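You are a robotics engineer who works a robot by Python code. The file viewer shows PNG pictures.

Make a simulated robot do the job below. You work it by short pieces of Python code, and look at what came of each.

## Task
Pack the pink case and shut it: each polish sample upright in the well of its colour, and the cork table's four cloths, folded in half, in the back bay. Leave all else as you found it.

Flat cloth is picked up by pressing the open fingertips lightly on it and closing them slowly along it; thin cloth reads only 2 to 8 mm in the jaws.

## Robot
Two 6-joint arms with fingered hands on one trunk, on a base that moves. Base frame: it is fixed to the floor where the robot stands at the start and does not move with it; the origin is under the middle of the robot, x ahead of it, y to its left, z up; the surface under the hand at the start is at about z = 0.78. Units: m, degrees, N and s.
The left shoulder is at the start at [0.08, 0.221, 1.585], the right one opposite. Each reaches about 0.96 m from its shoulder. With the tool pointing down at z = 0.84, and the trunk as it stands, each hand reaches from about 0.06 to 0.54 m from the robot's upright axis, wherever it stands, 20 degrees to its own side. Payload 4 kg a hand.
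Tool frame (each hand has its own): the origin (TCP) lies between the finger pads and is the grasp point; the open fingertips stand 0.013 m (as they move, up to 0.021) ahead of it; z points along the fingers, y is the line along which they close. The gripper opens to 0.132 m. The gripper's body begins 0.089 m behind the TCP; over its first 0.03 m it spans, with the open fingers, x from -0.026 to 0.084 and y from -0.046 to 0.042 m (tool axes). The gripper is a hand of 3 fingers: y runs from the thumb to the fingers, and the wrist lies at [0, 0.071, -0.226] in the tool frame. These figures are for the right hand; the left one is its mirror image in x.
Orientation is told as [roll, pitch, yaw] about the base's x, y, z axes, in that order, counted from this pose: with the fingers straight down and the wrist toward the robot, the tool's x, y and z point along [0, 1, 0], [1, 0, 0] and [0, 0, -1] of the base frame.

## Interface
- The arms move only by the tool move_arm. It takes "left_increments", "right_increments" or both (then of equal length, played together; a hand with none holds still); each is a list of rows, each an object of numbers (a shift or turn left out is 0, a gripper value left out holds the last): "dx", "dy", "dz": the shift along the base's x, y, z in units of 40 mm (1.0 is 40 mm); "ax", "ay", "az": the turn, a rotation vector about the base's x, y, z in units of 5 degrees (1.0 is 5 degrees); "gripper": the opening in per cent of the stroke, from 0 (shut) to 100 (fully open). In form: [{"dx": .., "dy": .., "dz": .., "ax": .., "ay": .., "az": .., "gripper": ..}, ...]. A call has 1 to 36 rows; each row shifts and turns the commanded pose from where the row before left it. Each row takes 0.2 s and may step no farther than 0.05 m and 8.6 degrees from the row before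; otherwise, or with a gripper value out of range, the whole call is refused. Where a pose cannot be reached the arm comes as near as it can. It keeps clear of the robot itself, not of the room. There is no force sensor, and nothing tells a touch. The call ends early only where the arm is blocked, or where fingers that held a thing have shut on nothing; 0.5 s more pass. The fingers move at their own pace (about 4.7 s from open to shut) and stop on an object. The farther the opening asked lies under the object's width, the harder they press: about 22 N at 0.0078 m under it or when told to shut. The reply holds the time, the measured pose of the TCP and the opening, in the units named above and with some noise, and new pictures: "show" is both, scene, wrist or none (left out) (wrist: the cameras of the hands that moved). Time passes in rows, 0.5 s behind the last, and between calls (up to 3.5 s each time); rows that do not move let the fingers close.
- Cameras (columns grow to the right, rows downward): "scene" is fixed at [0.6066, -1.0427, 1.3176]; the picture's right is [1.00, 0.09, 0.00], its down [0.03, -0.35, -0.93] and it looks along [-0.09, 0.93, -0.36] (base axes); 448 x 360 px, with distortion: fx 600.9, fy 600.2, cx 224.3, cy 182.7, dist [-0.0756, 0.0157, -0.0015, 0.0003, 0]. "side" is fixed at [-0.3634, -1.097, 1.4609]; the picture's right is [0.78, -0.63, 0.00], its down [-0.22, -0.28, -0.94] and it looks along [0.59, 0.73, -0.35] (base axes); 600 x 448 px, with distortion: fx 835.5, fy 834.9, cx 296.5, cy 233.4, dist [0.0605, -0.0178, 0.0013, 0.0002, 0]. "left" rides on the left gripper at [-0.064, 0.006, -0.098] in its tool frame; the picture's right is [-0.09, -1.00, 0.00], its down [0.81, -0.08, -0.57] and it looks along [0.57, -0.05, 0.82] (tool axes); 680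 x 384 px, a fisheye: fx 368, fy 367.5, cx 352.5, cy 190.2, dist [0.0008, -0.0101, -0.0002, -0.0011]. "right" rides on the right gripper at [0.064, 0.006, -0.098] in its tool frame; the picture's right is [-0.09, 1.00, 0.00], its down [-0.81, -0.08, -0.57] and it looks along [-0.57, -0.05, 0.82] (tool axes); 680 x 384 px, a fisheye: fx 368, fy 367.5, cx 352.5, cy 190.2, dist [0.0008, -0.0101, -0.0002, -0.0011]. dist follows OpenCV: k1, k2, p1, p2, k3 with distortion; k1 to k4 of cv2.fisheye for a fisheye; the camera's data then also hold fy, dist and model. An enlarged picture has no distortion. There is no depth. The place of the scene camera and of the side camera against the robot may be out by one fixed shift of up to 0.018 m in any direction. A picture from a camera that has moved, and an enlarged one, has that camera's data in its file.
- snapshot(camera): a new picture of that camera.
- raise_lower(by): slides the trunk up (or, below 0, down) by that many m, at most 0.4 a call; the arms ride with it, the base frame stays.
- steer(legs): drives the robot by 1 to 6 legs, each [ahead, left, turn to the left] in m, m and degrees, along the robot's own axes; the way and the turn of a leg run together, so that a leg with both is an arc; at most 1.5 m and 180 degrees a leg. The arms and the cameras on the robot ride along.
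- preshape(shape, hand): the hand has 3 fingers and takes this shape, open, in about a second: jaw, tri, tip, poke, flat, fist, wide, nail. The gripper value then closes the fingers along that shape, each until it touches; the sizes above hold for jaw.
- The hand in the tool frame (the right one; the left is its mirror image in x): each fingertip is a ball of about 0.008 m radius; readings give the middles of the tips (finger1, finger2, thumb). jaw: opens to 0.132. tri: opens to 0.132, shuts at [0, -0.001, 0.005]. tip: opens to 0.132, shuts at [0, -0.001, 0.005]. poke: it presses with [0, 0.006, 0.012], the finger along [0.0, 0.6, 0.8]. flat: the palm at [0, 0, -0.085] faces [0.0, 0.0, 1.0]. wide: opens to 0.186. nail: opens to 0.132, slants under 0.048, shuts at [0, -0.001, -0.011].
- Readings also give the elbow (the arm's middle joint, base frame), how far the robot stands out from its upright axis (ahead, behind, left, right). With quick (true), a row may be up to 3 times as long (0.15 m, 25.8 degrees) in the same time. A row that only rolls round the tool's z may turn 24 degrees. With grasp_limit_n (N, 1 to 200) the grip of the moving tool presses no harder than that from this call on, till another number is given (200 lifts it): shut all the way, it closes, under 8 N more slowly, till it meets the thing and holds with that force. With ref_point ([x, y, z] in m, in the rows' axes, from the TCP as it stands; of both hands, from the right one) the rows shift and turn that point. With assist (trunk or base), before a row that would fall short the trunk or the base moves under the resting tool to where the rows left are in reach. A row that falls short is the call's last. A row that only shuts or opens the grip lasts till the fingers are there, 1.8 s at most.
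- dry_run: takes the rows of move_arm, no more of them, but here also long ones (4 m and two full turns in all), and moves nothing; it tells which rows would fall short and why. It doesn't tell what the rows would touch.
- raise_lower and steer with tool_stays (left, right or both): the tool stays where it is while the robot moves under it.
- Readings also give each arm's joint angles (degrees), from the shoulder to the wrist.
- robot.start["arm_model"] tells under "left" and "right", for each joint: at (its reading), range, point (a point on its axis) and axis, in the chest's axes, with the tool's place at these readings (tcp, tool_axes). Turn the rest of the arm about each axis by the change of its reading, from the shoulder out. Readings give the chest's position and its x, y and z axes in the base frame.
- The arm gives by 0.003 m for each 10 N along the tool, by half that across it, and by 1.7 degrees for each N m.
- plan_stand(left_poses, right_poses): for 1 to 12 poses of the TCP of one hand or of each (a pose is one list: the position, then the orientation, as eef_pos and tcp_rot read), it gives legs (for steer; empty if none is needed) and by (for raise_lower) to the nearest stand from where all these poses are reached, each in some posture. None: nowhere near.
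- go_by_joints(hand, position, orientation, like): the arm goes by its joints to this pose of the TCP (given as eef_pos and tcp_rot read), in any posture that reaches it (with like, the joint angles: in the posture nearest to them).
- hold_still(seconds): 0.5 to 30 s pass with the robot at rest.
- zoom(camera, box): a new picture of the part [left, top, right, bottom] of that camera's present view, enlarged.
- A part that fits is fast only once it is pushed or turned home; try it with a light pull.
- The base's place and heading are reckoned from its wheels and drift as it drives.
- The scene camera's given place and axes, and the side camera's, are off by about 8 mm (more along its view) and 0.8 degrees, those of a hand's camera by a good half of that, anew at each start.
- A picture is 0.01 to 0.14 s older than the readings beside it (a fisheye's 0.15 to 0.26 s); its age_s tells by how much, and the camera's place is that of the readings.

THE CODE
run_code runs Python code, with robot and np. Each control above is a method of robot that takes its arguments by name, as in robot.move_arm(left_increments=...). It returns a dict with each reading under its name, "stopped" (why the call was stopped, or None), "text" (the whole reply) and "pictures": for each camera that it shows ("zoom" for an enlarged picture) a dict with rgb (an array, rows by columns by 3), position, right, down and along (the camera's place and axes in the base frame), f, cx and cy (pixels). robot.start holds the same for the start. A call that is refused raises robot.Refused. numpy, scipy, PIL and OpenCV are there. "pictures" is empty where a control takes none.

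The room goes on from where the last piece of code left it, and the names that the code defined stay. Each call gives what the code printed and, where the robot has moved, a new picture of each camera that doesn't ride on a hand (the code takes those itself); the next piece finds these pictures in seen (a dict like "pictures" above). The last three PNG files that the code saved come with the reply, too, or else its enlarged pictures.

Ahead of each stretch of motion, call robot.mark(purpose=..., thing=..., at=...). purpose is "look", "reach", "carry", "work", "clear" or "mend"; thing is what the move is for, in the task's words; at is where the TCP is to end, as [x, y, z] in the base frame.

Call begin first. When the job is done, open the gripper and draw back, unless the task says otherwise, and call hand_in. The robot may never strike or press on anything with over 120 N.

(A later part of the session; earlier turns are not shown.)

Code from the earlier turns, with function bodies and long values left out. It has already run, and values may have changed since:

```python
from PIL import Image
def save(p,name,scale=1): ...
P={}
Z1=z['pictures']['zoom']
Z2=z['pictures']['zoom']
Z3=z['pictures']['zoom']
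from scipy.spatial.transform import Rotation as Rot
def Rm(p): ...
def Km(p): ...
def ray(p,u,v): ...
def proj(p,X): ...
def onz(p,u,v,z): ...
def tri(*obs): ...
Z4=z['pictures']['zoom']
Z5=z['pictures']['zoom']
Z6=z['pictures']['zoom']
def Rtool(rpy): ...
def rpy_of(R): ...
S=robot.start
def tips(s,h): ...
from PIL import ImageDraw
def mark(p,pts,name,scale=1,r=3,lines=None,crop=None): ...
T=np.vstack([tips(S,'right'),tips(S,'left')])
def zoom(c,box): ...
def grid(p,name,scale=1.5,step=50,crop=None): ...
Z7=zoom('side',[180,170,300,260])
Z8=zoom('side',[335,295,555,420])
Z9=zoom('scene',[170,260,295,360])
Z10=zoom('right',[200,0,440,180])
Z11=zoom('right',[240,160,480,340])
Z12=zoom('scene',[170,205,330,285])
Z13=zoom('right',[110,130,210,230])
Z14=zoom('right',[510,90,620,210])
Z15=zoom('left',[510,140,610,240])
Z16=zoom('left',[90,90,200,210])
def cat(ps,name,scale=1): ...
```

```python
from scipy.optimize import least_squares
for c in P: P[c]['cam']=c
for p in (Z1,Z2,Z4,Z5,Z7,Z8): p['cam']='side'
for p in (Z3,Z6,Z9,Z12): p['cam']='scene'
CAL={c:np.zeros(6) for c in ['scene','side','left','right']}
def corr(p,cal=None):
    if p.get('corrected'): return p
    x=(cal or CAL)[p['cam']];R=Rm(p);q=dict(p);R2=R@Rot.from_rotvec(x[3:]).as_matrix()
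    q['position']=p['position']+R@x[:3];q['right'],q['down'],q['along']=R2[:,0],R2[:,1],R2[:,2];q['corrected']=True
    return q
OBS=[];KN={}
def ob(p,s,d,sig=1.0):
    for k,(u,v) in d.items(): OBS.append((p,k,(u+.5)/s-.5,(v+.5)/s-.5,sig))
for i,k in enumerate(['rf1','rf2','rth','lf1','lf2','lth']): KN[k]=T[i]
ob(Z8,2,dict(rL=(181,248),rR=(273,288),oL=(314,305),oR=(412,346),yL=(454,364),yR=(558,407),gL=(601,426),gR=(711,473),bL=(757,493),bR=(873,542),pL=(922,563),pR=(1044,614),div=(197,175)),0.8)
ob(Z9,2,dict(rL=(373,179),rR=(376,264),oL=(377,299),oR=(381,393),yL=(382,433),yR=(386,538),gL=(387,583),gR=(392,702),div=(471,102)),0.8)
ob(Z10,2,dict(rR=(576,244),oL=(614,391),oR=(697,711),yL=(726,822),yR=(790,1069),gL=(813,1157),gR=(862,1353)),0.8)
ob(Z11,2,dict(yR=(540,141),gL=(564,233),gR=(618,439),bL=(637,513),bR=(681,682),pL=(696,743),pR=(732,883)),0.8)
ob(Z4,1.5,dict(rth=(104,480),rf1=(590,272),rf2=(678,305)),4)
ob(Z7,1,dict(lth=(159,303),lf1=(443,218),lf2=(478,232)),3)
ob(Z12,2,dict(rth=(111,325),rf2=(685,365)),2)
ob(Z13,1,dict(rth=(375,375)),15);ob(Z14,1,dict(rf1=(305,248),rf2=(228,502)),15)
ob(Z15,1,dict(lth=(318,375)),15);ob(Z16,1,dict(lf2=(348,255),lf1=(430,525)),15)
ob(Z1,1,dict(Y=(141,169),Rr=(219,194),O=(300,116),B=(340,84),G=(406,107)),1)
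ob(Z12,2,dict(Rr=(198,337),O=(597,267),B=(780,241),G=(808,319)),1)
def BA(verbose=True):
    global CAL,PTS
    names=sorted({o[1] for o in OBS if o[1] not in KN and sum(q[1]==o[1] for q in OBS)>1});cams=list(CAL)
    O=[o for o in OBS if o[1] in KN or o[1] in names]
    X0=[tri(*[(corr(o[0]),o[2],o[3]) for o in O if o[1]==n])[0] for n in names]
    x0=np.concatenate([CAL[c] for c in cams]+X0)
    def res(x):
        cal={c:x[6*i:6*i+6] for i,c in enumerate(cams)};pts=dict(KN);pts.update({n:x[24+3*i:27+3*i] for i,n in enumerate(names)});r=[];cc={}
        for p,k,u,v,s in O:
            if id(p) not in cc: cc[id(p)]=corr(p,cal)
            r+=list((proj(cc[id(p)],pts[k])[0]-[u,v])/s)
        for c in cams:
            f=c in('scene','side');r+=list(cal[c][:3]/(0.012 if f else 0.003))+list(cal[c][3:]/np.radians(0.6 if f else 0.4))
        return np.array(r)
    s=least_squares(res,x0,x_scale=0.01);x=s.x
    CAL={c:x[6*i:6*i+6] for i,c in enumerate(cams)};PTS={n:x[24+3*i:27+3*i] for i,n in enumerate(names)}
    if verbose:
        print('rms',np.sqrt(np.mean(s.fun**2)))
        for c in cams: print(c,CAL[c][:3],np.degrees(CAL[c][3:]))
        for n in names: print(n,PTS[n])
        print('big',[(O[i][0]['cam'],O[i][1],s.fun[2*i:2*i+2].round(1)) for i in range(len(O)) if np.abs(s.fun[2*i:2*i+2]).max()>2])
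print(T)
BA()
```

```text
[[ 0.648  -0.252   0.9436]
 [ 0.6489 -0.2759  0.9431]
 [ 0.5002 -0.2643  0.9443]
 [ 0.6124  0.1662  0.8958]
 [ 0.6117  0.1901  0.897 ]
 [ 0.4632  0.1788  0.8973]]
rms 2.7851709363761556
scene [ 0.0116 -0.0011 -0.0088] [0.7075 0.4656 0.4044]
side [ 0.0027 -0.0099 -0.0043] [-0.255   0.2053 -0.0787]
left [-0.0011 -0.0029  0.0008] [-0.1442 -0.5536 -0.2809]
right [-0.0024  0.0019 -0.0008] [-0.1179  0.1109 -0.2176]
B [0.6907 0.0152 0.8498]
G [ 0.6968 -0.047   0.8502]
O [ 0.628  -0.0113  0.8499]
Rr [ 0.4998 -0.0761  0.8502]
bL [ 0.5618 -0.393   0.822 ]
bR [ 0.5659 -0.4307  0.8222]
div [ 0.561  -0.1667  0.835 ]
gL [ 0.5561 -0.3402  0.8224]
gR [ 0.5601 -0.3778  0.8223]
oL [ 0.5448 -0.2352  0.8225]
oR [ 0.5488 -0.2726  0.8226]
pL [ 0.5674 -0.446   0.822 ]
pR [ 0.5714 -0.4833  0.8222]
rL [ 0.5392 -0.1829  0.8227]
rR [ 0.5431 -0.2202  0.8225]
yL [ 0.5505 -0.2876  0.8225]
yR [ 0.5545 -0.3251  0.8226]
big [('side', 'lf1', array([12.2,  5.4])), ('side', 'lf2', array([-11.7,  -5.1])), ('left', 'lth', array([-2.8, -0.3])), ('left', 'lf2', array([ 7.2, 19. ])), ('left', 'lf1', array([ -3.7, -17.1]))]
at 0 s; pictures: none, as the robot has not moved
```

```python
sw={'lf1':'lf2','lf2':'lf1'}
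OBS=[(p,sw.get(k,k),u,v,s) for p,k,u,v,s in OBS]
BA()
c=corr
zt=0.8224
for n,u,v in [('red near edge',282,281),('',537,218),('or far',351,477),('',591,427),('or near',439,739),('',663,688),('y far',492,887),('',703,846),('y near',560,1087),('',767,1053)]:
    print(n,onz(c(Z10),u/2,v/2,zt))
print('well bottom',onz(c(Z10),468/2,690/2,0.785),onz(c(Z10),468/2,690/2,0.79),onz(c(Z10),468/2,690/2,0.795))
print('purple',onz(c(Z4),459/1.5,303/1.5,0.850),'yellow',onz(c(Z1),141,169,0.850))
print('case', [onz(c(Z8),u/2,v/2,0.835) for u,v in [(3,256),(980,686),(535,10)]], onz(c(Z2),585,231,0.835))
print('wall/dresser',[onz(c(Z4),u/1.5,v/1.5,0.78) for u,v in [(190,388),(380,455)]])
print('dresser',[onz(c(Z1),u,v,0.78) for u,v in [(24,267),(390,112),(400,440)]],onz(c(Z8),1075/2,868/2,0.78))
```

```text
rms 0.37662725586065326
scene [ 0.0117 -0.0012 -0.0083] [0.7041 0.4612 0.4268]
side [ 0.0012 -0.0106 -0.0042] [-0.2808  0.261  -0.0752]
left [-0.0026 -0.002   0.0042] [ 0.0755 -0.1449 -0.2319]
right [-0.0024  0.0019 -0.0009] [-0.0967  0.0943 -0.22  ]
B [0.6906 0.0149 0.8499]
G [ 0.6967 -0.0473  0.8502]
O [ 0.628  -0.0114  0.8499]
Rr [ 0.4997 -0.076   0.8502]
bL [ 0.5617 -0.3929  0.8221]
bR [ 0.5658 -0.4305  0.8222]
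div [ 0.5609 -0.1667  0.8351]
gL [ 0.556  -0.3401  0.8225]
gR [ 0.56   -0.3776  0.8223]
oL [ 0.5447 -0.2351  0.8225]
oR [ 0.5488 -0.2725  0.8226]
pL [ 0.5673 -0.4458  0.822 ]
pR [ 0.5713 -0.4831  0.8222]
rL [ 0.5392 -0.1828  0.8227]
rR [ 0.5431 -0.2201  0.8225]
yL [ 0.5504 -0.2875  0.8225]
yR [ 0.5544 -0.325   0.8226]
big []
red near edge [ 0.5099 -0.2208  0.8224]
 [ 0.5394 -0.2173  0.8224]
or far [ 0.5123 -0.2416  0.8224]
 [ 0.5414 -0.2387  0.8224]
or near [ 0.5154 -0.2734  0.8224]
 [ 0.545  -0.2694  0.8224]
y far [ 0.5179 -0.2939  0.8224]
 [ 0.547  -0.2907  0.8224]
y near [ 0.5211 -0.3252  0.8224]
 [ 0.5515 -0.3223  0.8224]
well bottom [ 0.5108 -0.2788  0.785 ] [ 0.5121 -0.2773  0.79  ] [ 0.5134 -0.2758  0.795 ]
purple [ 0.788  -0.0975  0.85  ] yellow [ 0.485  -0.0128  0.85  ]
case [array([ 0.4762, -0.1704,  0.835 ]), array([ 0.5114, -0.5065,  0.835 ]), array([ 0.7401, -0.1464,  0.835 ])] [ 0.7756 -0.4789  0.835 ]
wall/dresser [array([0.8233, 0.0193, 0.78  ]), array([ 0.8297, -0.0392,  0.78  ])]
dresser [array([0.4201, 0.0326, 0.78  ]), array([0.7999, 0.0724, 0.78  ]), array([ 0.462 , -0.2864,  0.78  ])] [ 0.535  -0.5252  0.78  ]
at 0 s; pictures: none, as the robot has not moved
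```

```python
AM=robot.start['arm_model']
def fk(h,q,chest):
    m=AM[h];R=np.eye(3);t=np.zeros(3);pts=[]
    for i in range(7):
        p=np.array(m['point'][i]);a=np.array(m['axis'][i]);pts.append(R@p+t)
        if not a.any(): continue
        Ri=Rot.from_rotvec(a/np.linalg.norm(a)*np.radians(q[i]-m['at'][i])).as_matrix()
        t=t+R@(p-Ri@p);R=R@Ri
    cp,cR=chest
    return cp+cR@(R@np.array(m['tcp'])+t),cR@R@np.array(m['tool_axes']).T,[cp+cR@p for p in pts]
def chest_of(s): return np.array(s['chest position']),np.array(s['chest axes']).T
def chest_at(x,y,hd,z): return np.array([x,y,z]),Rot.from_euler('z',hd,degrees=True).as_matrix()
JI=[0,1,3,4,5,6]
def ik(h,pos,R,chest,q0):
    rg=np.array(AM[h]['range'])[JI]
    def full(x): q=np.zeros(7);q[JI]=x;return q
    def f(x):
        p,Rr,_=fk(h,full(x),chest);return np.r_[(p-pos),0.2*Rot.from_matrix(Rr@R.T).as_rotvec()]
    s=least_squares(f,np.clip(np.array(q0)[JI],rg[:,0]+.01,rg[:,1]-.01),bounds=(rg[:,0],rg[:,1]),x_scale=50,max_nfev=60)
    return full(s.x).round(1),round(float(np.linalg.norm(s.fun)),4)
print(fk('right',S['right_joint angles'],chest_of(S))[:2])
ZB=[zoom('side',[262,272,332,337]),zoom('side',[322,240,397,305]),zoom('scene',[185,220,250,277]),zoom('scene',[260,218,330,275])]
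cat(ZB[:2],'a.png',1.3);cat(ZB[2:],'b.png',1.7)
```

```text
(array([ 0.5718, -0.264 ,  0.9506]), array([[ 0.0007,  1.    ,  0.0016],
       [ 1.    , -0.0007,  0.0001],
       [ 0.0001,  0.0016, -1.    ]]))
at 0 s; pictures: a.png, b.png
```

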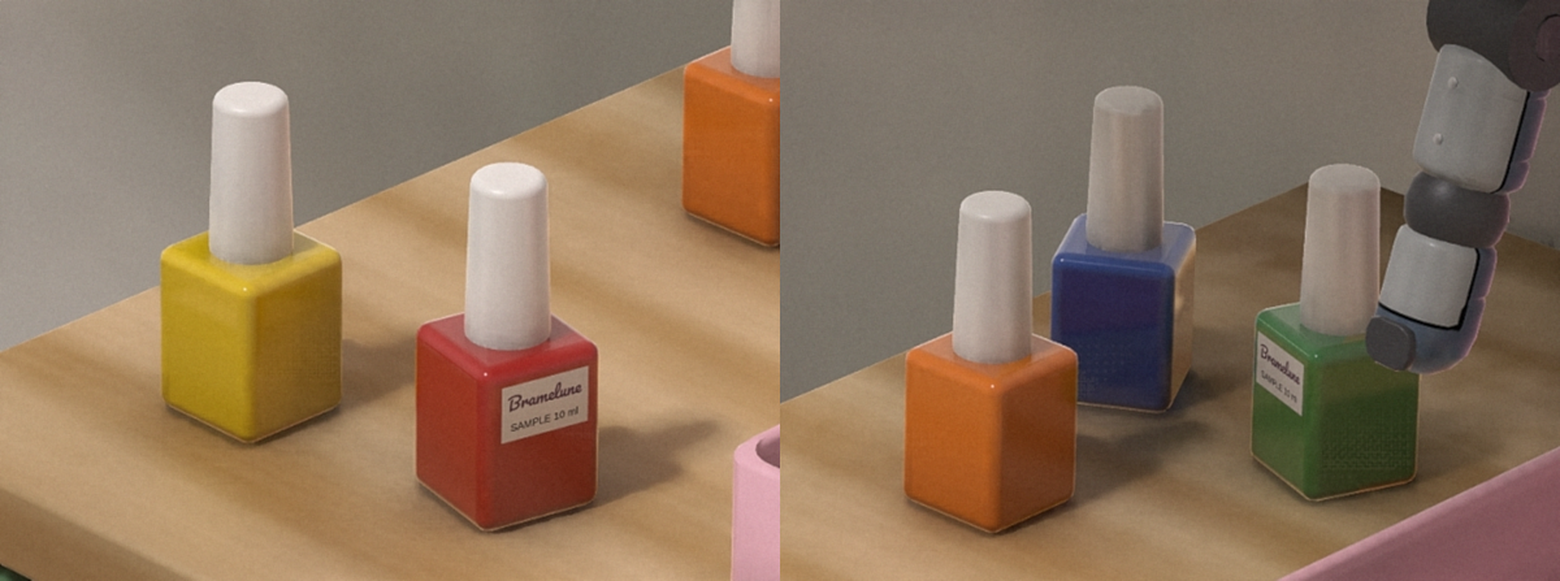

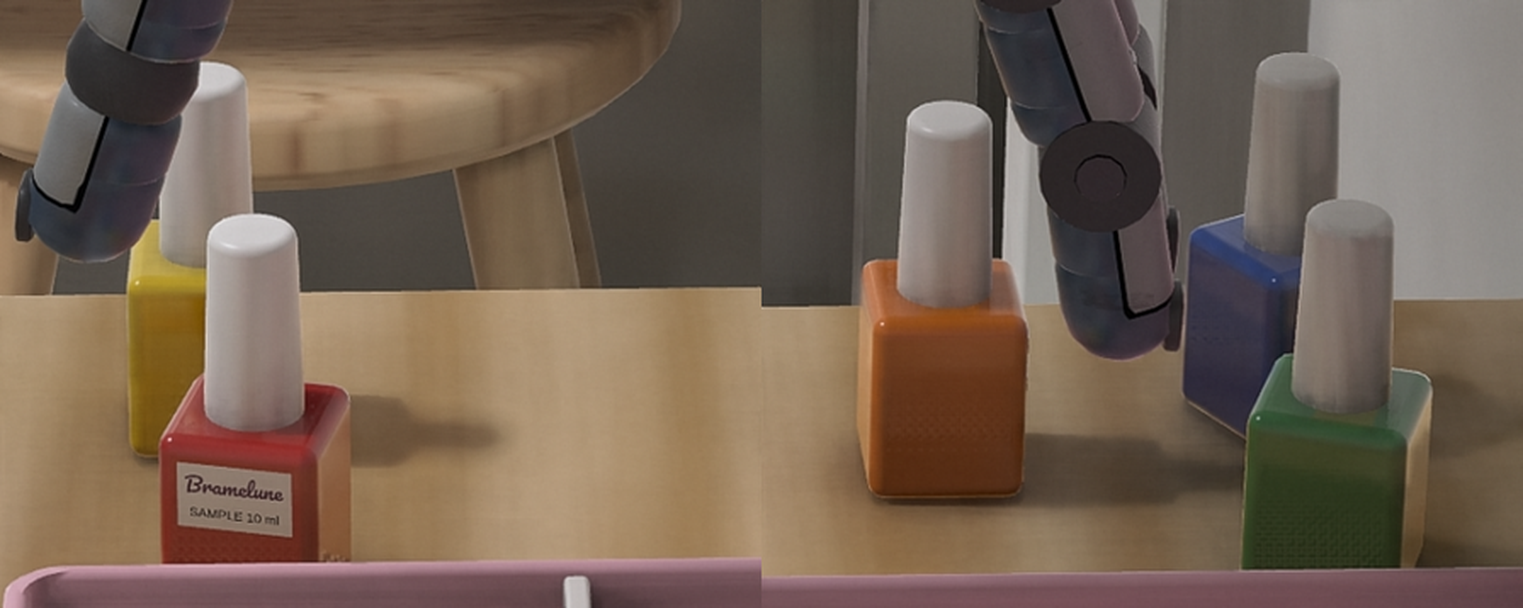

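```python
def pb(i,u,v,z,s=1.3,w=600): 
    return onz(c(ZB[i]),u/s-(w if i%2 else 0),v/s,z)
for n,i,pp in [('Y',0,[(163,403),(247,446),(342,409)]),('R',0,[(417,483),(484,535),(597,503)]),('O',1,[(905,497),(993,536),(1076,498)]),('G',1,[(1252,459),(1311,502),(1417,480)]),('B',1,[(1054,398),(1170,412),(1194,367)])]:
    a,b,d=[pb(i,u,v,0.78) for u,v in pp];e1=a-b;e2=d-b
    print(n,(a+d)/2,np.linalg.norm(e1).round(4),np.linalg.norm(e2).round(4),np.degrees(np.arctan2(e1[1],e1[0])).round(1)-90,np.degrees(np.arctan2(e2[1],e2[0])).round(1))
print('Y top',pb(0,250,94,0.85),'R top',pb(0,510,175,0.85))
BOT={'yellow':[0.485,-0.0128,5],'red':[0.4997,-0.076,-9],'orange':[0.628,-0.0114,10],'green':[0.6967,-0.0473,-12],'blue':[0.6906,0.0149,-35],'purple':[0.788,-0.0975,-20]}
def Rz(a): return Rot.from_euler('z',a,degrees=True).as_matrix()
def box_lines(x,y,yaw,w,z0,z1,d=None):
    d=d or w;q=np.array([[1,1,0],[1,-1,0],[-1,-1,0],[-1,1,0],[1,1,0]])*[w/2,d/2,0]@Rz(yaw).T+[x,y,0]
    return [q+[0,0,z0],q+[0,0,z1]]+[[a+[0,0,z0],a+[0,0,z1]] for a in q[:4]]
def circ(x,y,z,r): return [[x+r*np.cos(t),y+r*np.sin(t),z] for t in np.linspace(0,2*np.pi,17)]
def bot_lines(x,y,yaw,z0=0.78): return box_lines(x,y,yaw,0.026,z0,z0+0.036)+[circ(x,y,z0+0.07,0.007),circ(x,y,z0+0.036,0.008)]
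L=sum([bot_lines(*b) for b in BOT.values()],[])
mark(c(ZB[0]),None,'a.png',1.5,lines=L);mark(c(ZB[1]),None,'b.png',1.5,lines=L);mark(c(Z4),None,'c.png',1.5,lines=L)
```

```text
Y [ 0.4847 -0.0138  0.78  ] 0.026 0.0254 3.4000000000000057 2.0
R [ 0.5006 -0.076   0.78  ] 0.0259 0.0266 -8.400000000000006 -7.8
O [ 0.6295 -0.0105  0.78  ] 0.0266 0.027 3.9000000000000057 6.3
G [ 0.6978 -0.0469  0.78  ] 0.0246 0.0267 -12.400000000000006 -13.9
B [0.6933 0.0158 0.78  ] 0.0265 0.0254 34.8 34.6
Y top [ 0.4847 -0.0135  0.85  ] R top [ 0.5008 -0.0759  0.85  ]
at 0 s; pictures: a.png, b.png, c.png
```

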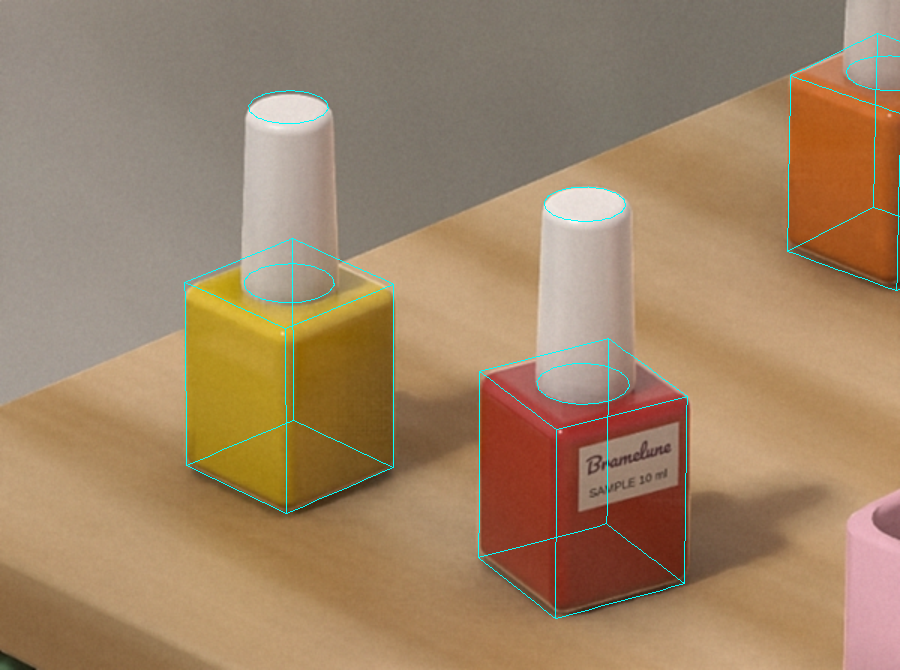

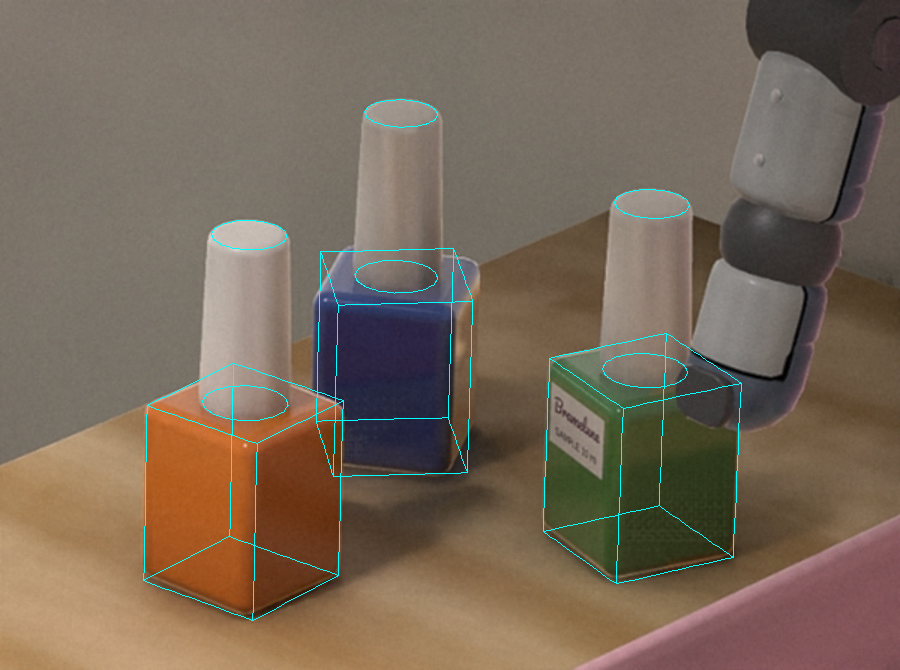

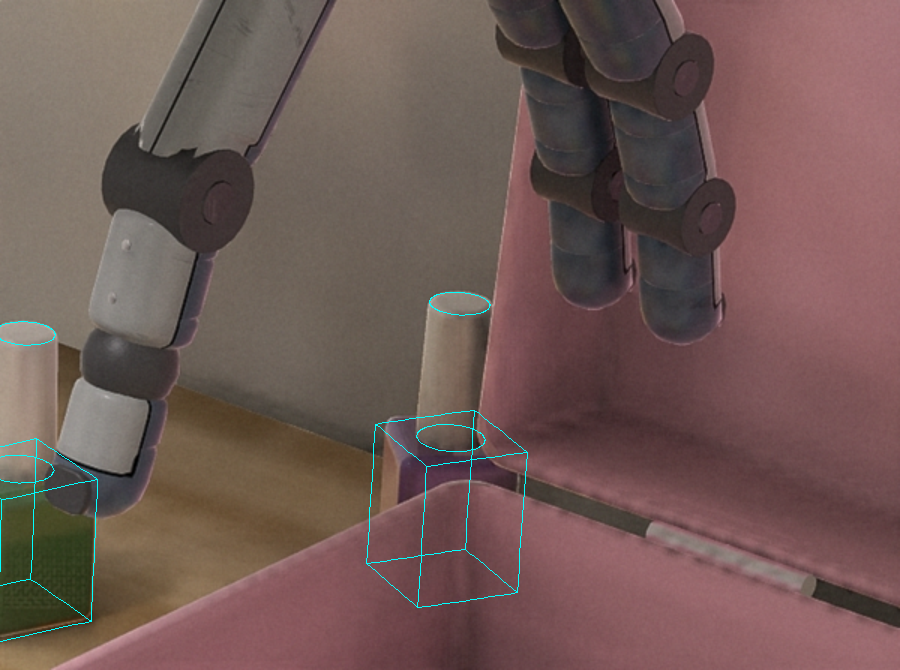

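```python
BOT={'yellow':[0.4847,-0.0135,3],'red':[0.5002,-0.076,-8],'orange':[0.6285,-0.011,5],'green':[0.697,-0.047,-13],'blue':[0.6912,0.0151,35],'purple':[0.788,-0.0975,-30]}
CY=6.12;ex=Rz(CY)[:,0];ey=Rz(CY)[:,1];ez=np.array([0,0,1.])
W0=np.array([0.5286,-0.2558,0.8224])+0.0528*ey
WELL={n:W0-0.0528*i*ey for i,n in enumerate(['red','orange','yellow','green','blue','purple'])}
C0=np.array([0.4762,-0.1704,0])
def tocase(X): return (np.array(X)-C0)@Rz(CY)
def onplane(p,u,v,X0,n):
    d=ray(p,u,v);return p['position']+d*((X0-p['position'])@n)/(d@n)
print({n:tocase(w) for n,w in WELL.items()})
print('corners',[tocase(x) for x in ([0.5114,-0.5065,0.835],[0.7401,-0.1464,0.835],[0.7756,-0.4789,0.835],[0.788,-0.0975,0.85],[0.8233,0.0193,0.78],[0.8297,-0.0392,0.78],[0.42,0.0326,0.78],[0.535,-0.5252,0.78],PTS['div'])])
for u,v in [(244,38),(185,357),(318,43),(300,97)]: print('lid',tocase(onplane(c(Z6),u,v,C0,ey)))
for u,v in [(333,57),(381,91),(362,130)]: print('tab',tocase(onplane(c(Z6),u,v,C0-0.15*ey,ey)),tocase(onplane(c(Z6),u,v,C0-0.19*ey,ey)))
print(tocase(tri((c(Z6),333,57),(c(Z5),347,72))[0]),tocase(tri((c(Z6),372,87),(c(Z5),442,90))[0]),tocase(tri((c(Z6),362,130),(c(Z5),438,128))[0]))
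def Ryaw(a,tx=0,ty=0): return Rot.from_rotvec(np.radians([tx,ty,0])).as_matrix()@Rtool([0,0,a])
for bx,hz in [(0,1.3),(0.08,1.4),(0.1,1.35),(0.12,1.4)]:
    ch=chest_at(bx,0,0,hz);print('stand',bx,hz)
    for yaw in (60,96):
        q=[10,30,0,60,-40,-80,-60];out=[]
        for n,pos,tx,ty in [('red',[*BOT['red'][:2],0.835],0,0),('blue',[*BOT['blue'][:2],0.835],0,0),('purple',[*BOT['purple'][:2],0.835],-10,-15),('wr',WELL['red']+[0,0,0.04],0,0),('wp',WELL['purple']+[0,0,0.1],0,0)]:
            q,e=ik('right',np.array(pos),Ryaw(yaw,tx,ty),ch,q);print('  ',yaw,n,q,e)
```

```text
{'red': array([ 0.043 , -0.0377,  0.8224]), 'orange': array([ 0.043 , -0.0905,  0.8224]), 'yellow': array([ 0.043 , -0.1433,  0.8224]), 'green': array([ 0.043 , -0.1961,  0.8224]), 'blue': array([ 0.043 , -0.2489,  0.8224]), 'purple': array([ 0.043 , -0.3017,  0.8224])}
corners [array([-0.0008, -0.3379,  0.835 ]), array([ 0.265 , -0.0043,  0.835 ]), array([ 0.2648, -0.3387,  0.835 ]), array([0.3178, 0.0392, 0.85  ]), array([0.3653, 0.1516, 0.78  ]), array([0.3655, 0.0928, 0.78  ]), array([-0.0342,  0.2078,  0.78  ]), array([ 0.0206, -0.359 ,  0.78  ]), array([ 0.0847, -0.0053,  0.8351])]
lid [0.2994 0.     1.104 ]
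lid [0.2787 0.     0.8926]
lid [ 0.3445 -0.      1.1005]
lid [0.3369 0.     1.0669]
tab [ 0.3029 -0.15    1.1305] [ 0.2891 -0.19    1.1409]
tab [ 0.3292 -0.15    1.1126] [ 0.314  -0.19    1.1239]
tab [ 0.3218 -0.15    1.092 ] [ 0.307  -0.19    1.1044]
[ 0.3058 -0.1414  1.1279] [ 0.3058 -0.1997  1.1283] [ 0.3027 -0.2015  1.1078]
stand 0 1.3
   60 red [ -22.5    7.9    0.   102.9  -31.6 -115.   -57.8] 0.0963
   60 blue [ -24.5   65.4    0.    12.1  -22.9 -105.6  -36.1] 0.0222
   60 purple [-17.6  64.3   0.   12.1 -38.1 -92.2 -32.8] 0.0315
   60 wr [  -8.4   65.     0.     2.   -32.  -115.   -56.2] 0.1214
   60 wp [  19.8   73.3    0.     2.   -40.3 -105.4  -81.2] 0.0994
   96 red [ -26.8   13.1    0.   101.   -43.6 -115.   -91.1] 0.0271
   96 blue [-26.7  64.7   0.   12.1 -36.9 -92.5 -65.8] 0.001
   96 purple [-19.4  62.8   0.   12.1 -53.6 -79.7 -59. ] 0.0119
   96 wr [ -11.7   64.9    0.     2.   -41.5 -105.1  -82.7] 0.1443
   96 wp [  19.9   73.6    0.     2.   -38.   -88.4 -111.7] 0.1275
stand 0.08 1.4
   60 red [ -26.4   -1.2    0.    99.8  -24.7 -115.   -45.1] 0.0627
   60 blue [ -27.5   56.2    0.    12.1  -20.6 -101.8  -30.7] 0.0048
   60 purple [-19.9  55.3   0.   12.1 -36.9 -90.4 -26.4] 0.0125
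   60 wr [ -11.6   53.5    0.     2.   -30.2 -113.3  -46.1] 0.1322
   60 wp [  22.4   62.4    0.     2.   -41.  -100.1  -77.7] 0.1215
   96 red [ -32.4    2.5    0.    99.   -39.5 -115.   -76.9] 0.0032
   96 blue [-30.1  41.5   0.   40.4 -36.3 -98.8 -66.2] 0.0
   96 purple [-22.1  46.1   0.   27.3 -53.3 -83.3 -57.1] 0.0
   96 wr [ -13.7   -0.9    0.   107.7  -41.9 -107.7  -95.3] 0.0
   96 wp [  24.3    9.5    0.   105.4  -33.8  -91.8 -128.5] 0.0
stand 0.1 1.35
   60 red [ -26.7   -7.9    0.   113.4  -25.  -115.   -47.3] 0.0871
   60 blue [ -28.3   53.3    0.    24.6  -21.8 -115.   -34.9] 0.0177
   60 purple [ -20.7   45.2    0.    39.9  -38.8 -107.5  -37.3] 0.0
   60 wr [  -8.8   -6.8    0.   118.2  -36.2 -115.   -71.5] 0.0669
   60 wp [  24.2   14.8    0.   106.5  -45.7 -115.  -107.7] 0.0085
   96 red [ -32.8   -2.5    0.   111.5  -40.3 -115.   -81.7] 0.0285
   96 blue [ -31.    35.6    0.    59.3  -38.1 -109.8  -73.6] 0.0
   96 purple [-22.8  36.4   0.   53.7 -52.9 -94.  -70. ] 0.0
   96 wr [ -14.4   -1.9    0.   117.3  -44.3 -114.6 -101.2] 0.0
   96 wp [  25.4   10.     0.   113.8  -33.8  -98.7 -134.4] 0.0
stand 0.12 1.4
   60 red [ -28.6   -7.9    0.   106.6  -22.7 -115.   -42.1] 0.0667
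   60 blue [ -29.2   42.7    0.    37.7  -21.3 -115.   -34.1] 0.0047
   60 purple [ -21.4   43.2    0.    35.   -37.4 -102.5  -32.3] 0.0
   60 wr [  -9.7   -8.1    0.   112.6  -34.2 -115.   -66.1] 0.0471
   60 wp [  25.2   10.5    0.   104.2  -43.7 -111.7 -103.2] 0.0
   96 red [ -35.2   -3.7    0.   105.5  -38.4 -115.   -74.6] 0.0116
   96 blue [ -32.1   32.8    0.    55.7  -36.7 -105.4  -68.6] 0.0
   96 purple [-23.6  34.    0.   49.4 -52.6 -90.5 -64.2] 0.0
   96 wr [ -15.3   -6.8    0.   113.7  -42.1 -109.   -94.3] 0.0
   96 wp [  26.7    4.3    0.   112.   -32.8  -91.7 -131.1] 0.0
at 0 s; pictures: none, as the robot has not moved
```

```python
def marg(h,q):
    rg=np.array(AM[h]['range'])[JI];x=np.array(q)[JI];return float(np.minimum(x-rg[:,0],rg[:,1]-x).min())
tests=[('red',[*BOT['red'][:2],0.835],96,0,0),('redup',[*BOT['red'][:2],0.93],96,0,0),('yel',[*BOT['yellow'][:2],0.93],104,0,0),('blue',[*BOT['blue'][:2],0.835],120,0,0),('green',[*BOT['green'][:2],0.835],90,0,0),('purple',[*BOT['purple'][:2],0.835],96,-12,-18),('wr',WELL['red']+[0,0,0.1],110,0,0),('wp',WELL['purple']+[0,0,0.035],110,0,0)]
for bx,hz in [(0.06,1.40),(0.08,1.43),(0.1,1.45),(0.12,1.47),(0.12,1.5),(0.14,1.5)]:
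    ch=chest_at(bx,0,0,hz);q=[-20,10,0,90,-40,-100,-80];o=[]
    for n,pos,yaw,tx,ty in tests:
        q,e=ik('right',np.array(pos),Ryaw(yaw,tx,ty),ch,q);o.append((n,round(marg('right',q)),e))
    print(bx,hz,o)
for z in (0.15,0.2,0.25,0.3):
  print(z,[onz(c(P['left']),u/1.5,v/1.5,z)[:2] for u,v in [(738,5),(770,65),(930,118),(985,85)]],[onz(c(P['right']),u/1.5,v/1.5,z)[:2] for u,v in [(72,25),(120,62),(260,15)]])
print('handle',onplane(c(Z2),20,412,C0-0.06*ex,ex))
```

```text
0.06 1.4 [('red', 0, 0.0), ('redup', 0, 0.039), ('yel', 0, 0.0395), ('blue', 29, 0.0), ('green', 17, 0.0), ('purple', 10, 0.0053), ('wr', 0, 0.1772), ('wp', 0, 0.129)]
0.08 1.43 [('red', 3, 0.0), ('redup', 0, 0.0308), ('yel', 0, 0.0321), ('blue', 31, 0.0), ('green', 19, 0.0), ('purple', 10, 0.0055), ('wr', 0, 0.1774), ('wp', 0, 0.1285)]
0.1 1.45 [('red', 4, 0.0), ('redup', 0, 0.0265), ('yel', 0, 0.0286), ('blue', 31, 0.0), ('green', 19, 0.0), ('purple', 10, 0.0029), ('wr', 0, 0.18), ('wp', 0, 0.1308)]
0.12 1.47 [('red', 6, 0.0), ('redup', 0, 0.022), ('yel', 0, 0.0249), ('blue', 32, 0.0), ('green', 19, 0.0), ('purple', 10, 0.001), ('wr', 0, 0.1816), ('wp', 0, 0.1322)]
0.12 1.5 [('red', 10, 0.0), ('redup', 0, 0.0095), ('yel', 0, 0.0121), ('blue', 36, 0.0), ('green', 26, 0.0), ('purple', 10, 0.0147), ('wr', 0, 0.1689), ('wp', 0, 0.1189)]
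0.14 1.5 [('red', 9, 0.0), ('redup', 0, 0.0134), ('yel', 0, 0.0169), ('blue', 34, 0.0), ('green', 22, 0.0), ('purple', 10, 0.0045), ('wr', 0, 0.1778), ('wp', 0, 0.1282)]
0.15 [array([0.2209, 0.1533]), array([0.1449, 0.2386]), array([-0.2246,  0.253 ]), array([-0.3493,  0.1482])] [array([-0.3318, -0.1172]), array([-0.2208, -0.2347]), array([ 0.1179, -0.2343])]
0.2 [array([0.2401, 0.151 ]), array([0.1686, 0.2313]), array([-0.179 ,  0.2448]), array([-0.2964,  0.1463])] [array([-0.2811, -0.1218]), array([-0.1763, -0.2328]), array([ 0.1436, -0.2324])]
0.25 [array([0.2594, 0.1488]), array([0.1924, 0.2241]), array([-0.1334,  0.2367]), array([-0.2434,  0.1444])] [array([-0.2304, -0.1264]), array([-0.1318, -0.2308]), array([ 0.1693, -0.2304])]
0.3 [array([0.2786, 0.1466]), array([0.2161, 0.2168]), array([-0.0878,  0.2286]), array([-0.1904,  0.1424])] [array([-0.1796, -0.131 ]), array([-0.0872, -0.2289]), array([ 0.1949, -0.2285])]
handle [ 0.4177 -0.1879  0.6587]
at 0 s; pictures: none, as the robot has not moved
```

```python
def ik2(h,pos,R,ch,q0=None):
    best=None;sg=1 if h=='right' else -1
    for g in ([q0] if q0 is not None else [])+[[0,10,0,80,-35*sg,-90,-90*sg],[0,10,0,80,0,-90,0],[0,10,0,80,35*sg,-90,90*sg],[0,10,0,80,-20*sg,-50,-150*sg],[0,10,0,80,20*sg,-50,150*sg]]:
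        q,e=ik(h,np.array(pos,float),R,ch,g)
        if best is None or e<best[1]: best=(q,e)
        if e<1e-3: break
    return best
tests=[('red',[*BOT['red'][:2],0.835],116,0,0),('redup',[*BOT['red'][:2],0.93],116,0,0),('yel',[*BOT['yellow'][:2],0.93],124,0,0),('blue',[*BOT['blue'][:2],0.835],130,0,0),('green',[*BOT['green'][:2],0.835],95,0,0),('purple',[*BOT['purple'][:2],0.835],96,-12,-18),('wr',WELL['red']+[0,0,0.1],130,0,0),('wy',WELL['yellow']+[0,0,0.035],127,0,0),('wb',WELL['blue']+[0,0,0.1],101,0,0)]
for bx,hz in [(0.10,1.42),(0.12,1.45),(0.13,1.47),(0.14,1.48)]:
    ch=chest_at(bx,0,0,hz);print(bx,hz)
    for n,pos,yaw,tx,ty in tests:
        q,e=ik2('right',np.array(pos),Ryaw(yaw,tx,ty),ch);print('   ',n,q,e)
```

```text
0.1 1.42
    red [ -35.4   -3.4    0.   102.3  -40.5 -103.   -88.7] 0.0
    redup [ -35.3   -0.7    0.   115.6  -44.2 -114.8 -100.1] 0.0
    yel [ -44.5    1.9    0.   112.6  -44.1 -115.   -98.9] 0.0011
    blue [-31.7  28.3   0.   59.8 -39.7 -83.3 -95.3] 0.0
    green [-25.3  32.2   0.   53.4 -37.6 -99.6 -71.5] 0.0
    purple [-23.8  40.    0.   34.  -56.  -84.5 -54.5] 0.0
    wr [ -13.3   -8.5    0.   122.3  -35.   -92.7 -125.2] 0.0
    wy [   5.7   -9.5    0.   112.2  -29.3  -75.2 -132.1] 0.0
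    wb [  19.1    1.5    0.   111.7  -33.8  -90.5 -127.5] 0.0
0.12 1.45
    red [ -37.3   -5.8    0.    99.9  -39.7 -100.5  -84. ] 0.0
    redup [ -37.3   -4.4    0.   114.3  -42.9 -112.4  -95. ] 0.0
    yel [ -46.8   -1.3    0.   111.1  -42.9 -113.3  -93.7] 0.0
    blue [-32.8  26.    0.   58.5 -40.1 -81.3 -92.1] 0.0
    green [-26.2  29.5   0.   52.7 -37.1 -97.4 -68.7] 0.0
    purple [-24.7  38.1   0.   31.9 -56.1 -83.  -50.8] 0.0
    wr [ -14.2  -12.8    0.   121.   -35.3  -88.6 -121.3] 0.0
    wy [   6.   -12.9    0.   110.2  -29.9  -70.4 -129.7] 0.0
    wb [  20.1   -2.5    0.   111.   -33.5  -86.  -125.7] 0.0
0.13 1.47
    red [-38.3  -6.8   0.   97.5 -39.3 -98.5 -81. ] 0.0
    redup [ -38.3   -6.2    0.   112.8  -42.  -110.6  -91.7] 0.0
    yel [ -48.    -2.9    0.   109.4  -42.  -111.6  -90.4] 0.0
    blue [-33.4  25.2   0.   56.3 -40.4 -79.4 -89.7] 0.0
    green [-26.7  28.8   0.   50.5 -36.8 -95.4 -66.6] 0.0
    purple [-25.1  38.9   0.   26.7 -56.5 -80.8 -46.8] 0.0
    wr [ -14.7  -14.9    0.   119.4  -35.6  -85.9 -118.7] 0.0
    wy [   6.2  -14.4    0.   108.1  -30.5  -67.2 -128. ] 0.0
    wb [  20.7   -4.4    0.   109.7  -33.5  -83.  -124.3] 0.0
0.14 1.48
    red [-39.4  -7.9   0.   96.9 -39.  -97.9 -79.1] 0.0
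    redup [ -39.4   -7.7    0.   112.5  -41.6 -110.   -89.7] 0.0
    yel [ -49.2   -4.2    0.   109.1  -41.5 -111.2  -88.3] 0.0
    blue [-34.   24.    0.   56.5 -40.5 -79.  -88.5] 0.0
    green [-27.2  27.4   0.   51.  -36.6 -94.9 -65.6] 0.0
    purple [-25.5  37.4   0.   27.7 -56.4 -80.9 -46.1] 0.0
    wr [ -15.3  -16.6    0.   119.1  -35.8  -84.6 -117.1] 0.0
    wy [   6.5  -15.8    0.   107.6  -30.9  -65.5 -127.1] 0.0
    wb [  21.3   -6.1    0.   109.7  -33.4  -81.3 -123.9] 0.0
at 0 s; pictures: none, as the robot has not moved
```

```python
from scipy.spatial.transform import Slerp
from scipy.ndimage import gaussian_filter1d
ST=robot.start
CMD={}
def sync(s=None,hands=('left','right')):
    s=s or ST
    for h in hands: CMD[h]=[np.array(s[h+'_eef_pos'],float),Rtool(s[h+'_tcp_rot'])]
sync()
def path(h,wps,v=0.04,w=7.5,blend=0.02,n=None,start=None):
    """wps: list of (pos,R or None); returns list of (pos,R) per row, corners rounded, ends eased"""
    p0,Rr=start or CMD[h];Ps=[p0];Rs=[Rr]
    for p,R in wps: Ps.append(np.array(p,float));Rs.append(Rs[-1] if R is None else R)
    Ps=np.array(Ps);Q=Rot.from_matrix(np.array(Rs))
    cost=[max(np.linalg.norm(Ps[i+1]-Ps[i])/v,np.degrees((Q[i+1]*Q[i].inv()).magnitude())/w,1e-4) for i in range(len(Ps)-1)]
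    s=np.r_[0,np.cumsum(cost)];L=s[-1];M=600;u=np.linspace(0,L,M)
    X=np.stack([np.interp(u,s,Ps[:,k]) for k in range(3)],1)
    sg=blend/v/L*M*0.6
    if len(wps)>1 and sg>0.5:
        pad=M-1;Xp=np.vstack([2*X[0]-X[pad:0:-1],X,2*X[-1]-X[-2::-1]]);X=gaussian_filter1d(Xp,sg,axis=0)[pad:pad+M]
    n=n or int(np.ceil(L+1.0))
    wt=np.ones(n)
    if n>2: wt[0]=wt[-1]=0.5
    t=np.clip(np.cumsum(wt)/wt.sum()*L,0,L);sl=Slerp(s,Q)
    out=[(np.array([np.interp(a,u,X[:,k]) for k in range(3)]),sl(a).as_matrix()) for a in t]
    out[-1]=(Ps[-1],Rs[-1]);return out
def rows_of(h,poses,grip=None):
    p,R=CMD[h];rows=[]
    for i,(q,Rq) in enumerate(poses):
        d=(q-p)/0.04;a=np.degrees(Rot.from_matrix(Rq@R.T).as_rotvec())/5
        r=dict(zip(['dx','dy','dz','ax','ay','az'],[float(x) for x in np.r_[d,a]]))
        if grip and i in grip: r['gripper']=float(grip[i])
        rows.append(r);p,R=q,Rq
    return rows
def brief(s,hands=('left','right')):
    print('t',s['time'],'stopped:',s['stopped'],'chest',s['chest position'])
    for h in hands: print(' ',h,s[h+'_eef_pos'],s[h+'_tcp_rot'],'w',s[h+'_width'],'q',s[h+'_joint angles'],'err mm',((np.array(s[h+'_eef_pos'])-CMD[h][0])*1000).round(1),np.degrees(Rot.from_matrix(Rtool(s[h+'_tcp_rot'])@CMD[h][1].T).as_rotvec()).round(1))
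def run(right=None,left=None,gr=None,gl=None,dry=False,**kw):
    global ST
    n=max(len(right or []),len(left or []));a={};ps={}
    for h,x,g in(('right',right,gr),('left',left,gl)):
        if x: x=list(x)+[x[-1]]*(n-len(x));ps[h]=x;a[h+'_increments']=rows_of(h,x,g)
    if dry: print(n,robot.dry_run(**a)['text']);return
    ST=robot.move_arm(**a,**kw)
    for h in ps: CMD[h]=[ps[h][-1][0].copy(),ps[h][-1][1].copy()]
    brief(ST,list(ps))
    if ST['stopped']: print(ST['text']);sync(hands=list(ps))
    return ST
def hold(h,n=1): return [tuple(CMD[h])]*n
def snap(cam):
    p=robot.snapshot(camera=cam)['pictures'][cam];p['cam']=cam;return p
def G(w): return 100*w/0.132
pr=path('right',[([0.5002,-0.076,0.90],Ryaw(112))])
pl=path('left',[([0.36,0.33,0.90],None)],v=0.025)
run(pr,pl,gr={0:G(0.045)},dry=True)
```

```text
16 left hand would fall short: row 3, 4, 5, 6, 7, 8, 9, 10, 11 (row 3: joint 5 at its end (1 is at the shoulder); short by 0.013 m and 0.0 degrees; no clear posture reaches the last pose from here; it does with the base -0.071 m ahead and -0.071 to the left; it does with the tool turned by [11.0, -11.0, 0.0] degrees about the base axes; with assist the robot looks for a place from which the rows are in reach)
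left fingertips at the last pose, as now bent (base frame): [[0.433, 0.318, 0.896], [0.433, 0.342, 0.896], [0.284, 0.33, 0.898]]
right fingertips at the last pose, as now bent (base frame): [[0.459, -0.012, 0.897], [0.482, -0.003, 0.897], [0.526, -0.146, 0.897]]
at 0 s; pictures: scene, side
```

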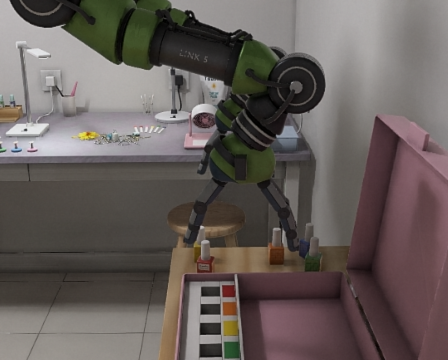

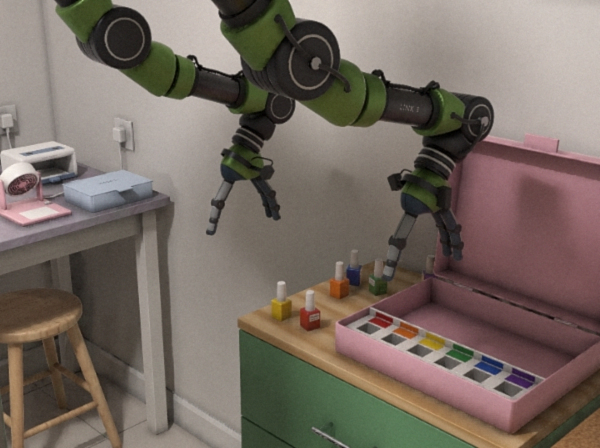

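```python
pl=path('left',[([0.36,0.34,0.92],Ryaw(-80))],n=len(pr))
run(pr,pl,gr={0:G(0.045)},dry=True)
print(ik2('left',[0.36,0.34,0.92],Ryaw(-80),chest_of(ST)))
```

```text
16 left hand would fall short: row 4, 5 (row 4: joint 5 at its end (1 is at the shoulder); short by 0.015 m and 5.0 degrees; another posture of the arm reaches the last pose; with assist the robot looks for a place from which the rows are in reach)
left fingertips at the last pose, as now bent (base frame): [[0.36, 0.266, 0.916], [0.383, 0.27, 0.916], [0.346, 0.415, 0.917]]
right fingertips at the last pose, as now bent (base frame): [[0.459, -0.012, 0.897], [0.482, -0.003, 0.897], [0.526, -0.146, 0.897]]
(array([  9.6, -12.1,   0. ,  97.5, -40.1, -86.7, -86.7]), 0.0)
at 0 s; pictures: scene, side
```

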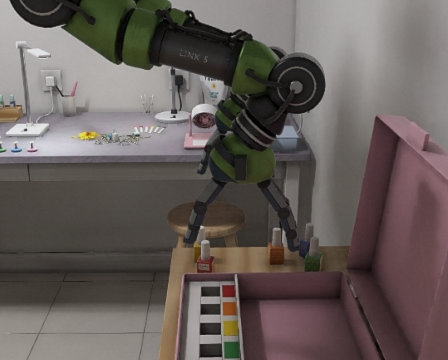

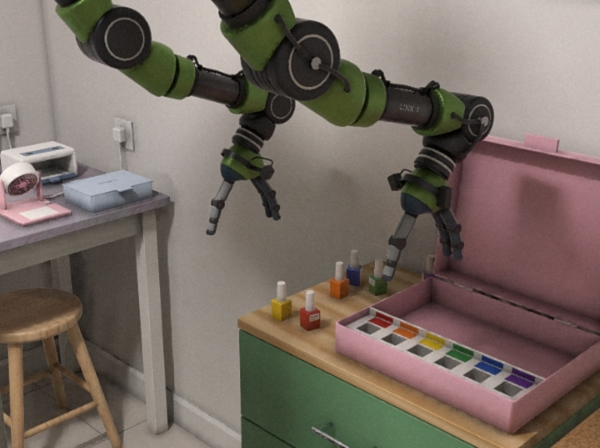

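```python
pl=path('left',[([0.46,0.27,0.895],Ryaw(-35,0,-10)),([0.36,0.34,0.91],Ryaw(-80,0,-10))],n=len(pr))
t=robot.dry_run(right_increments=rows_of('right',pr),left_increments=rows_of('left',pl))['text'];print(t)
if 'short' not in t:
    robot.mark(purpose='reach',thing='red polish sample',at=[0.5002,-0.076,0.835])
    run(pr,pl,gr={0:G(0.045)})
    H1=snap('right');mark(c(H1),[[*b[:2],0.85] for b in BOT.values()],'a.png',1.5)
```

```text
every row is in reach
left fingertips at the last pose, as now bent (base frame): [[0.361, 0.265, 0.906], [0.384, 0.269, 0.91], [0.347, 0.414, 0.905]]
right fingertips at the last pose, as now bent (base frame): [[0.459, -0.012, 0.897], [0.482, -0.003, 0.897], [0.526, -0.146, 0.897]]
t 4.5 stopped: None chest [0.0023, 0.0008, 1.5853]
  right [0.4977, -0.0756, 0.9016] [0.0, 0.2, 112.0] w 0.044 q [-28.4, 11.7, 0.0, 68.1, -40.0, -86.2, -78.4] err mm [-2.5  0.4  1.6] [-0.2 -0.1 -0. ]
  left [0.3587, 0.3406, 0.9107] [9.6, -1.8, -80.0] w 0.1317 q [11.3, -17.8, 0.0, 100.5, -39.3, -76.2, -80.2] err mm [-1.3  0.6  0.7] [-0.1  0.2  0.1]
at 4 s; pictures: scene, side, a.png
```

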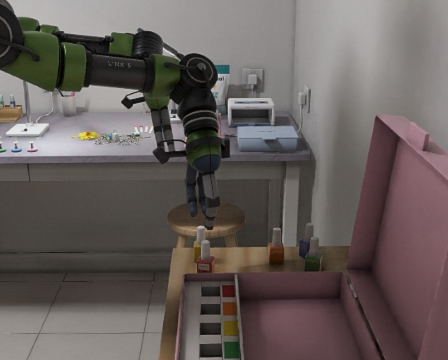

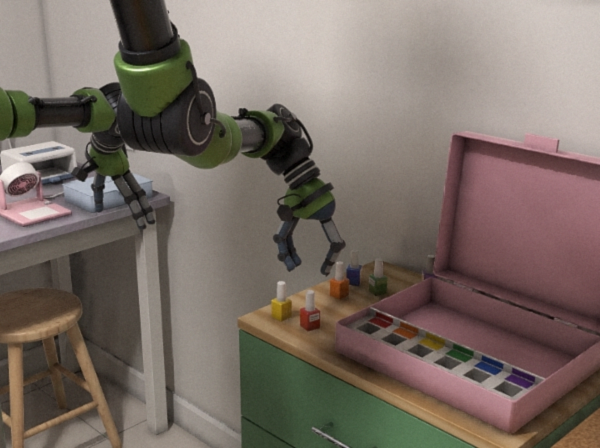

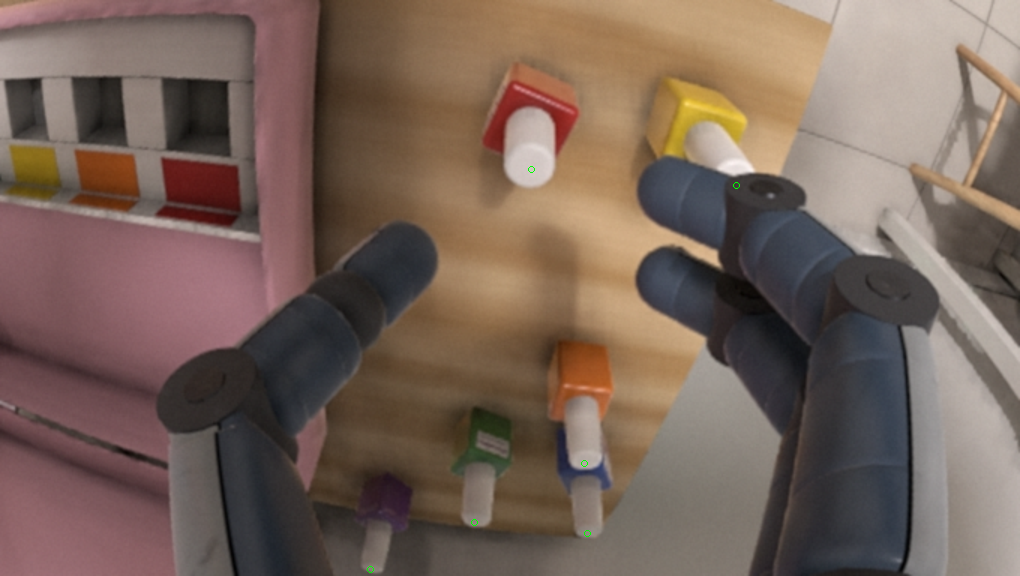

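```python
ZA=zoom('right',[0,30,180,170]);ZBb=zoom('right',[220,210,430,384]);ZC=zoom('right',[300,20,520,200])
save(ZA,'a.png',1.5);save(ZBb,'b.png',1.5);save(ZC,'c.png',1.5)
for k in ['rL','rR','oL','oR','yL','yR','div']: print(k,proj(c(ZA),PTS[k])*1.5)
for k in ['O','G','B']: print(k,proj(c(ZBb),PTS[k])*1.5)
print(proj(c(ZC),PTS['Rr'])*1.5)
Tn=tips(ST,'right');print(Tn,ST['right_fingertips'],proj(c(ZC),Tn[:2])*1.5)
```

```text
rL [[934.4315 654.6713]]
rR [[745.2205 621.0872]]
oL [[666.3585 607.6178]]
oR [[463.4297 572.8625]]
yL [[380.5787 558.1525]]
yR [[164.17   521.0081]]
div [[989.2685 789.6132]]
O [[812.3398 507.9356]]
G [[485.6732 704.2948]]
B [[828.8263 741.3686]]
[[235.1225 569.3924]]
[[ 0.4755 -0.0521  0.8966]
 [ 0.498  -0.0429  0.8965]
 [ 0.5092 -0.1041  0.8988]] [[0.0118, 0.0301, 0.0049], [-0.0125, 0.0302, 0.005], [0.0, -0.0307, 0.0029]] [[626.4391 612.5347]
 [608.9494 873.0092]]
at 4 s; pictures: a.png, b.png, c.png
```

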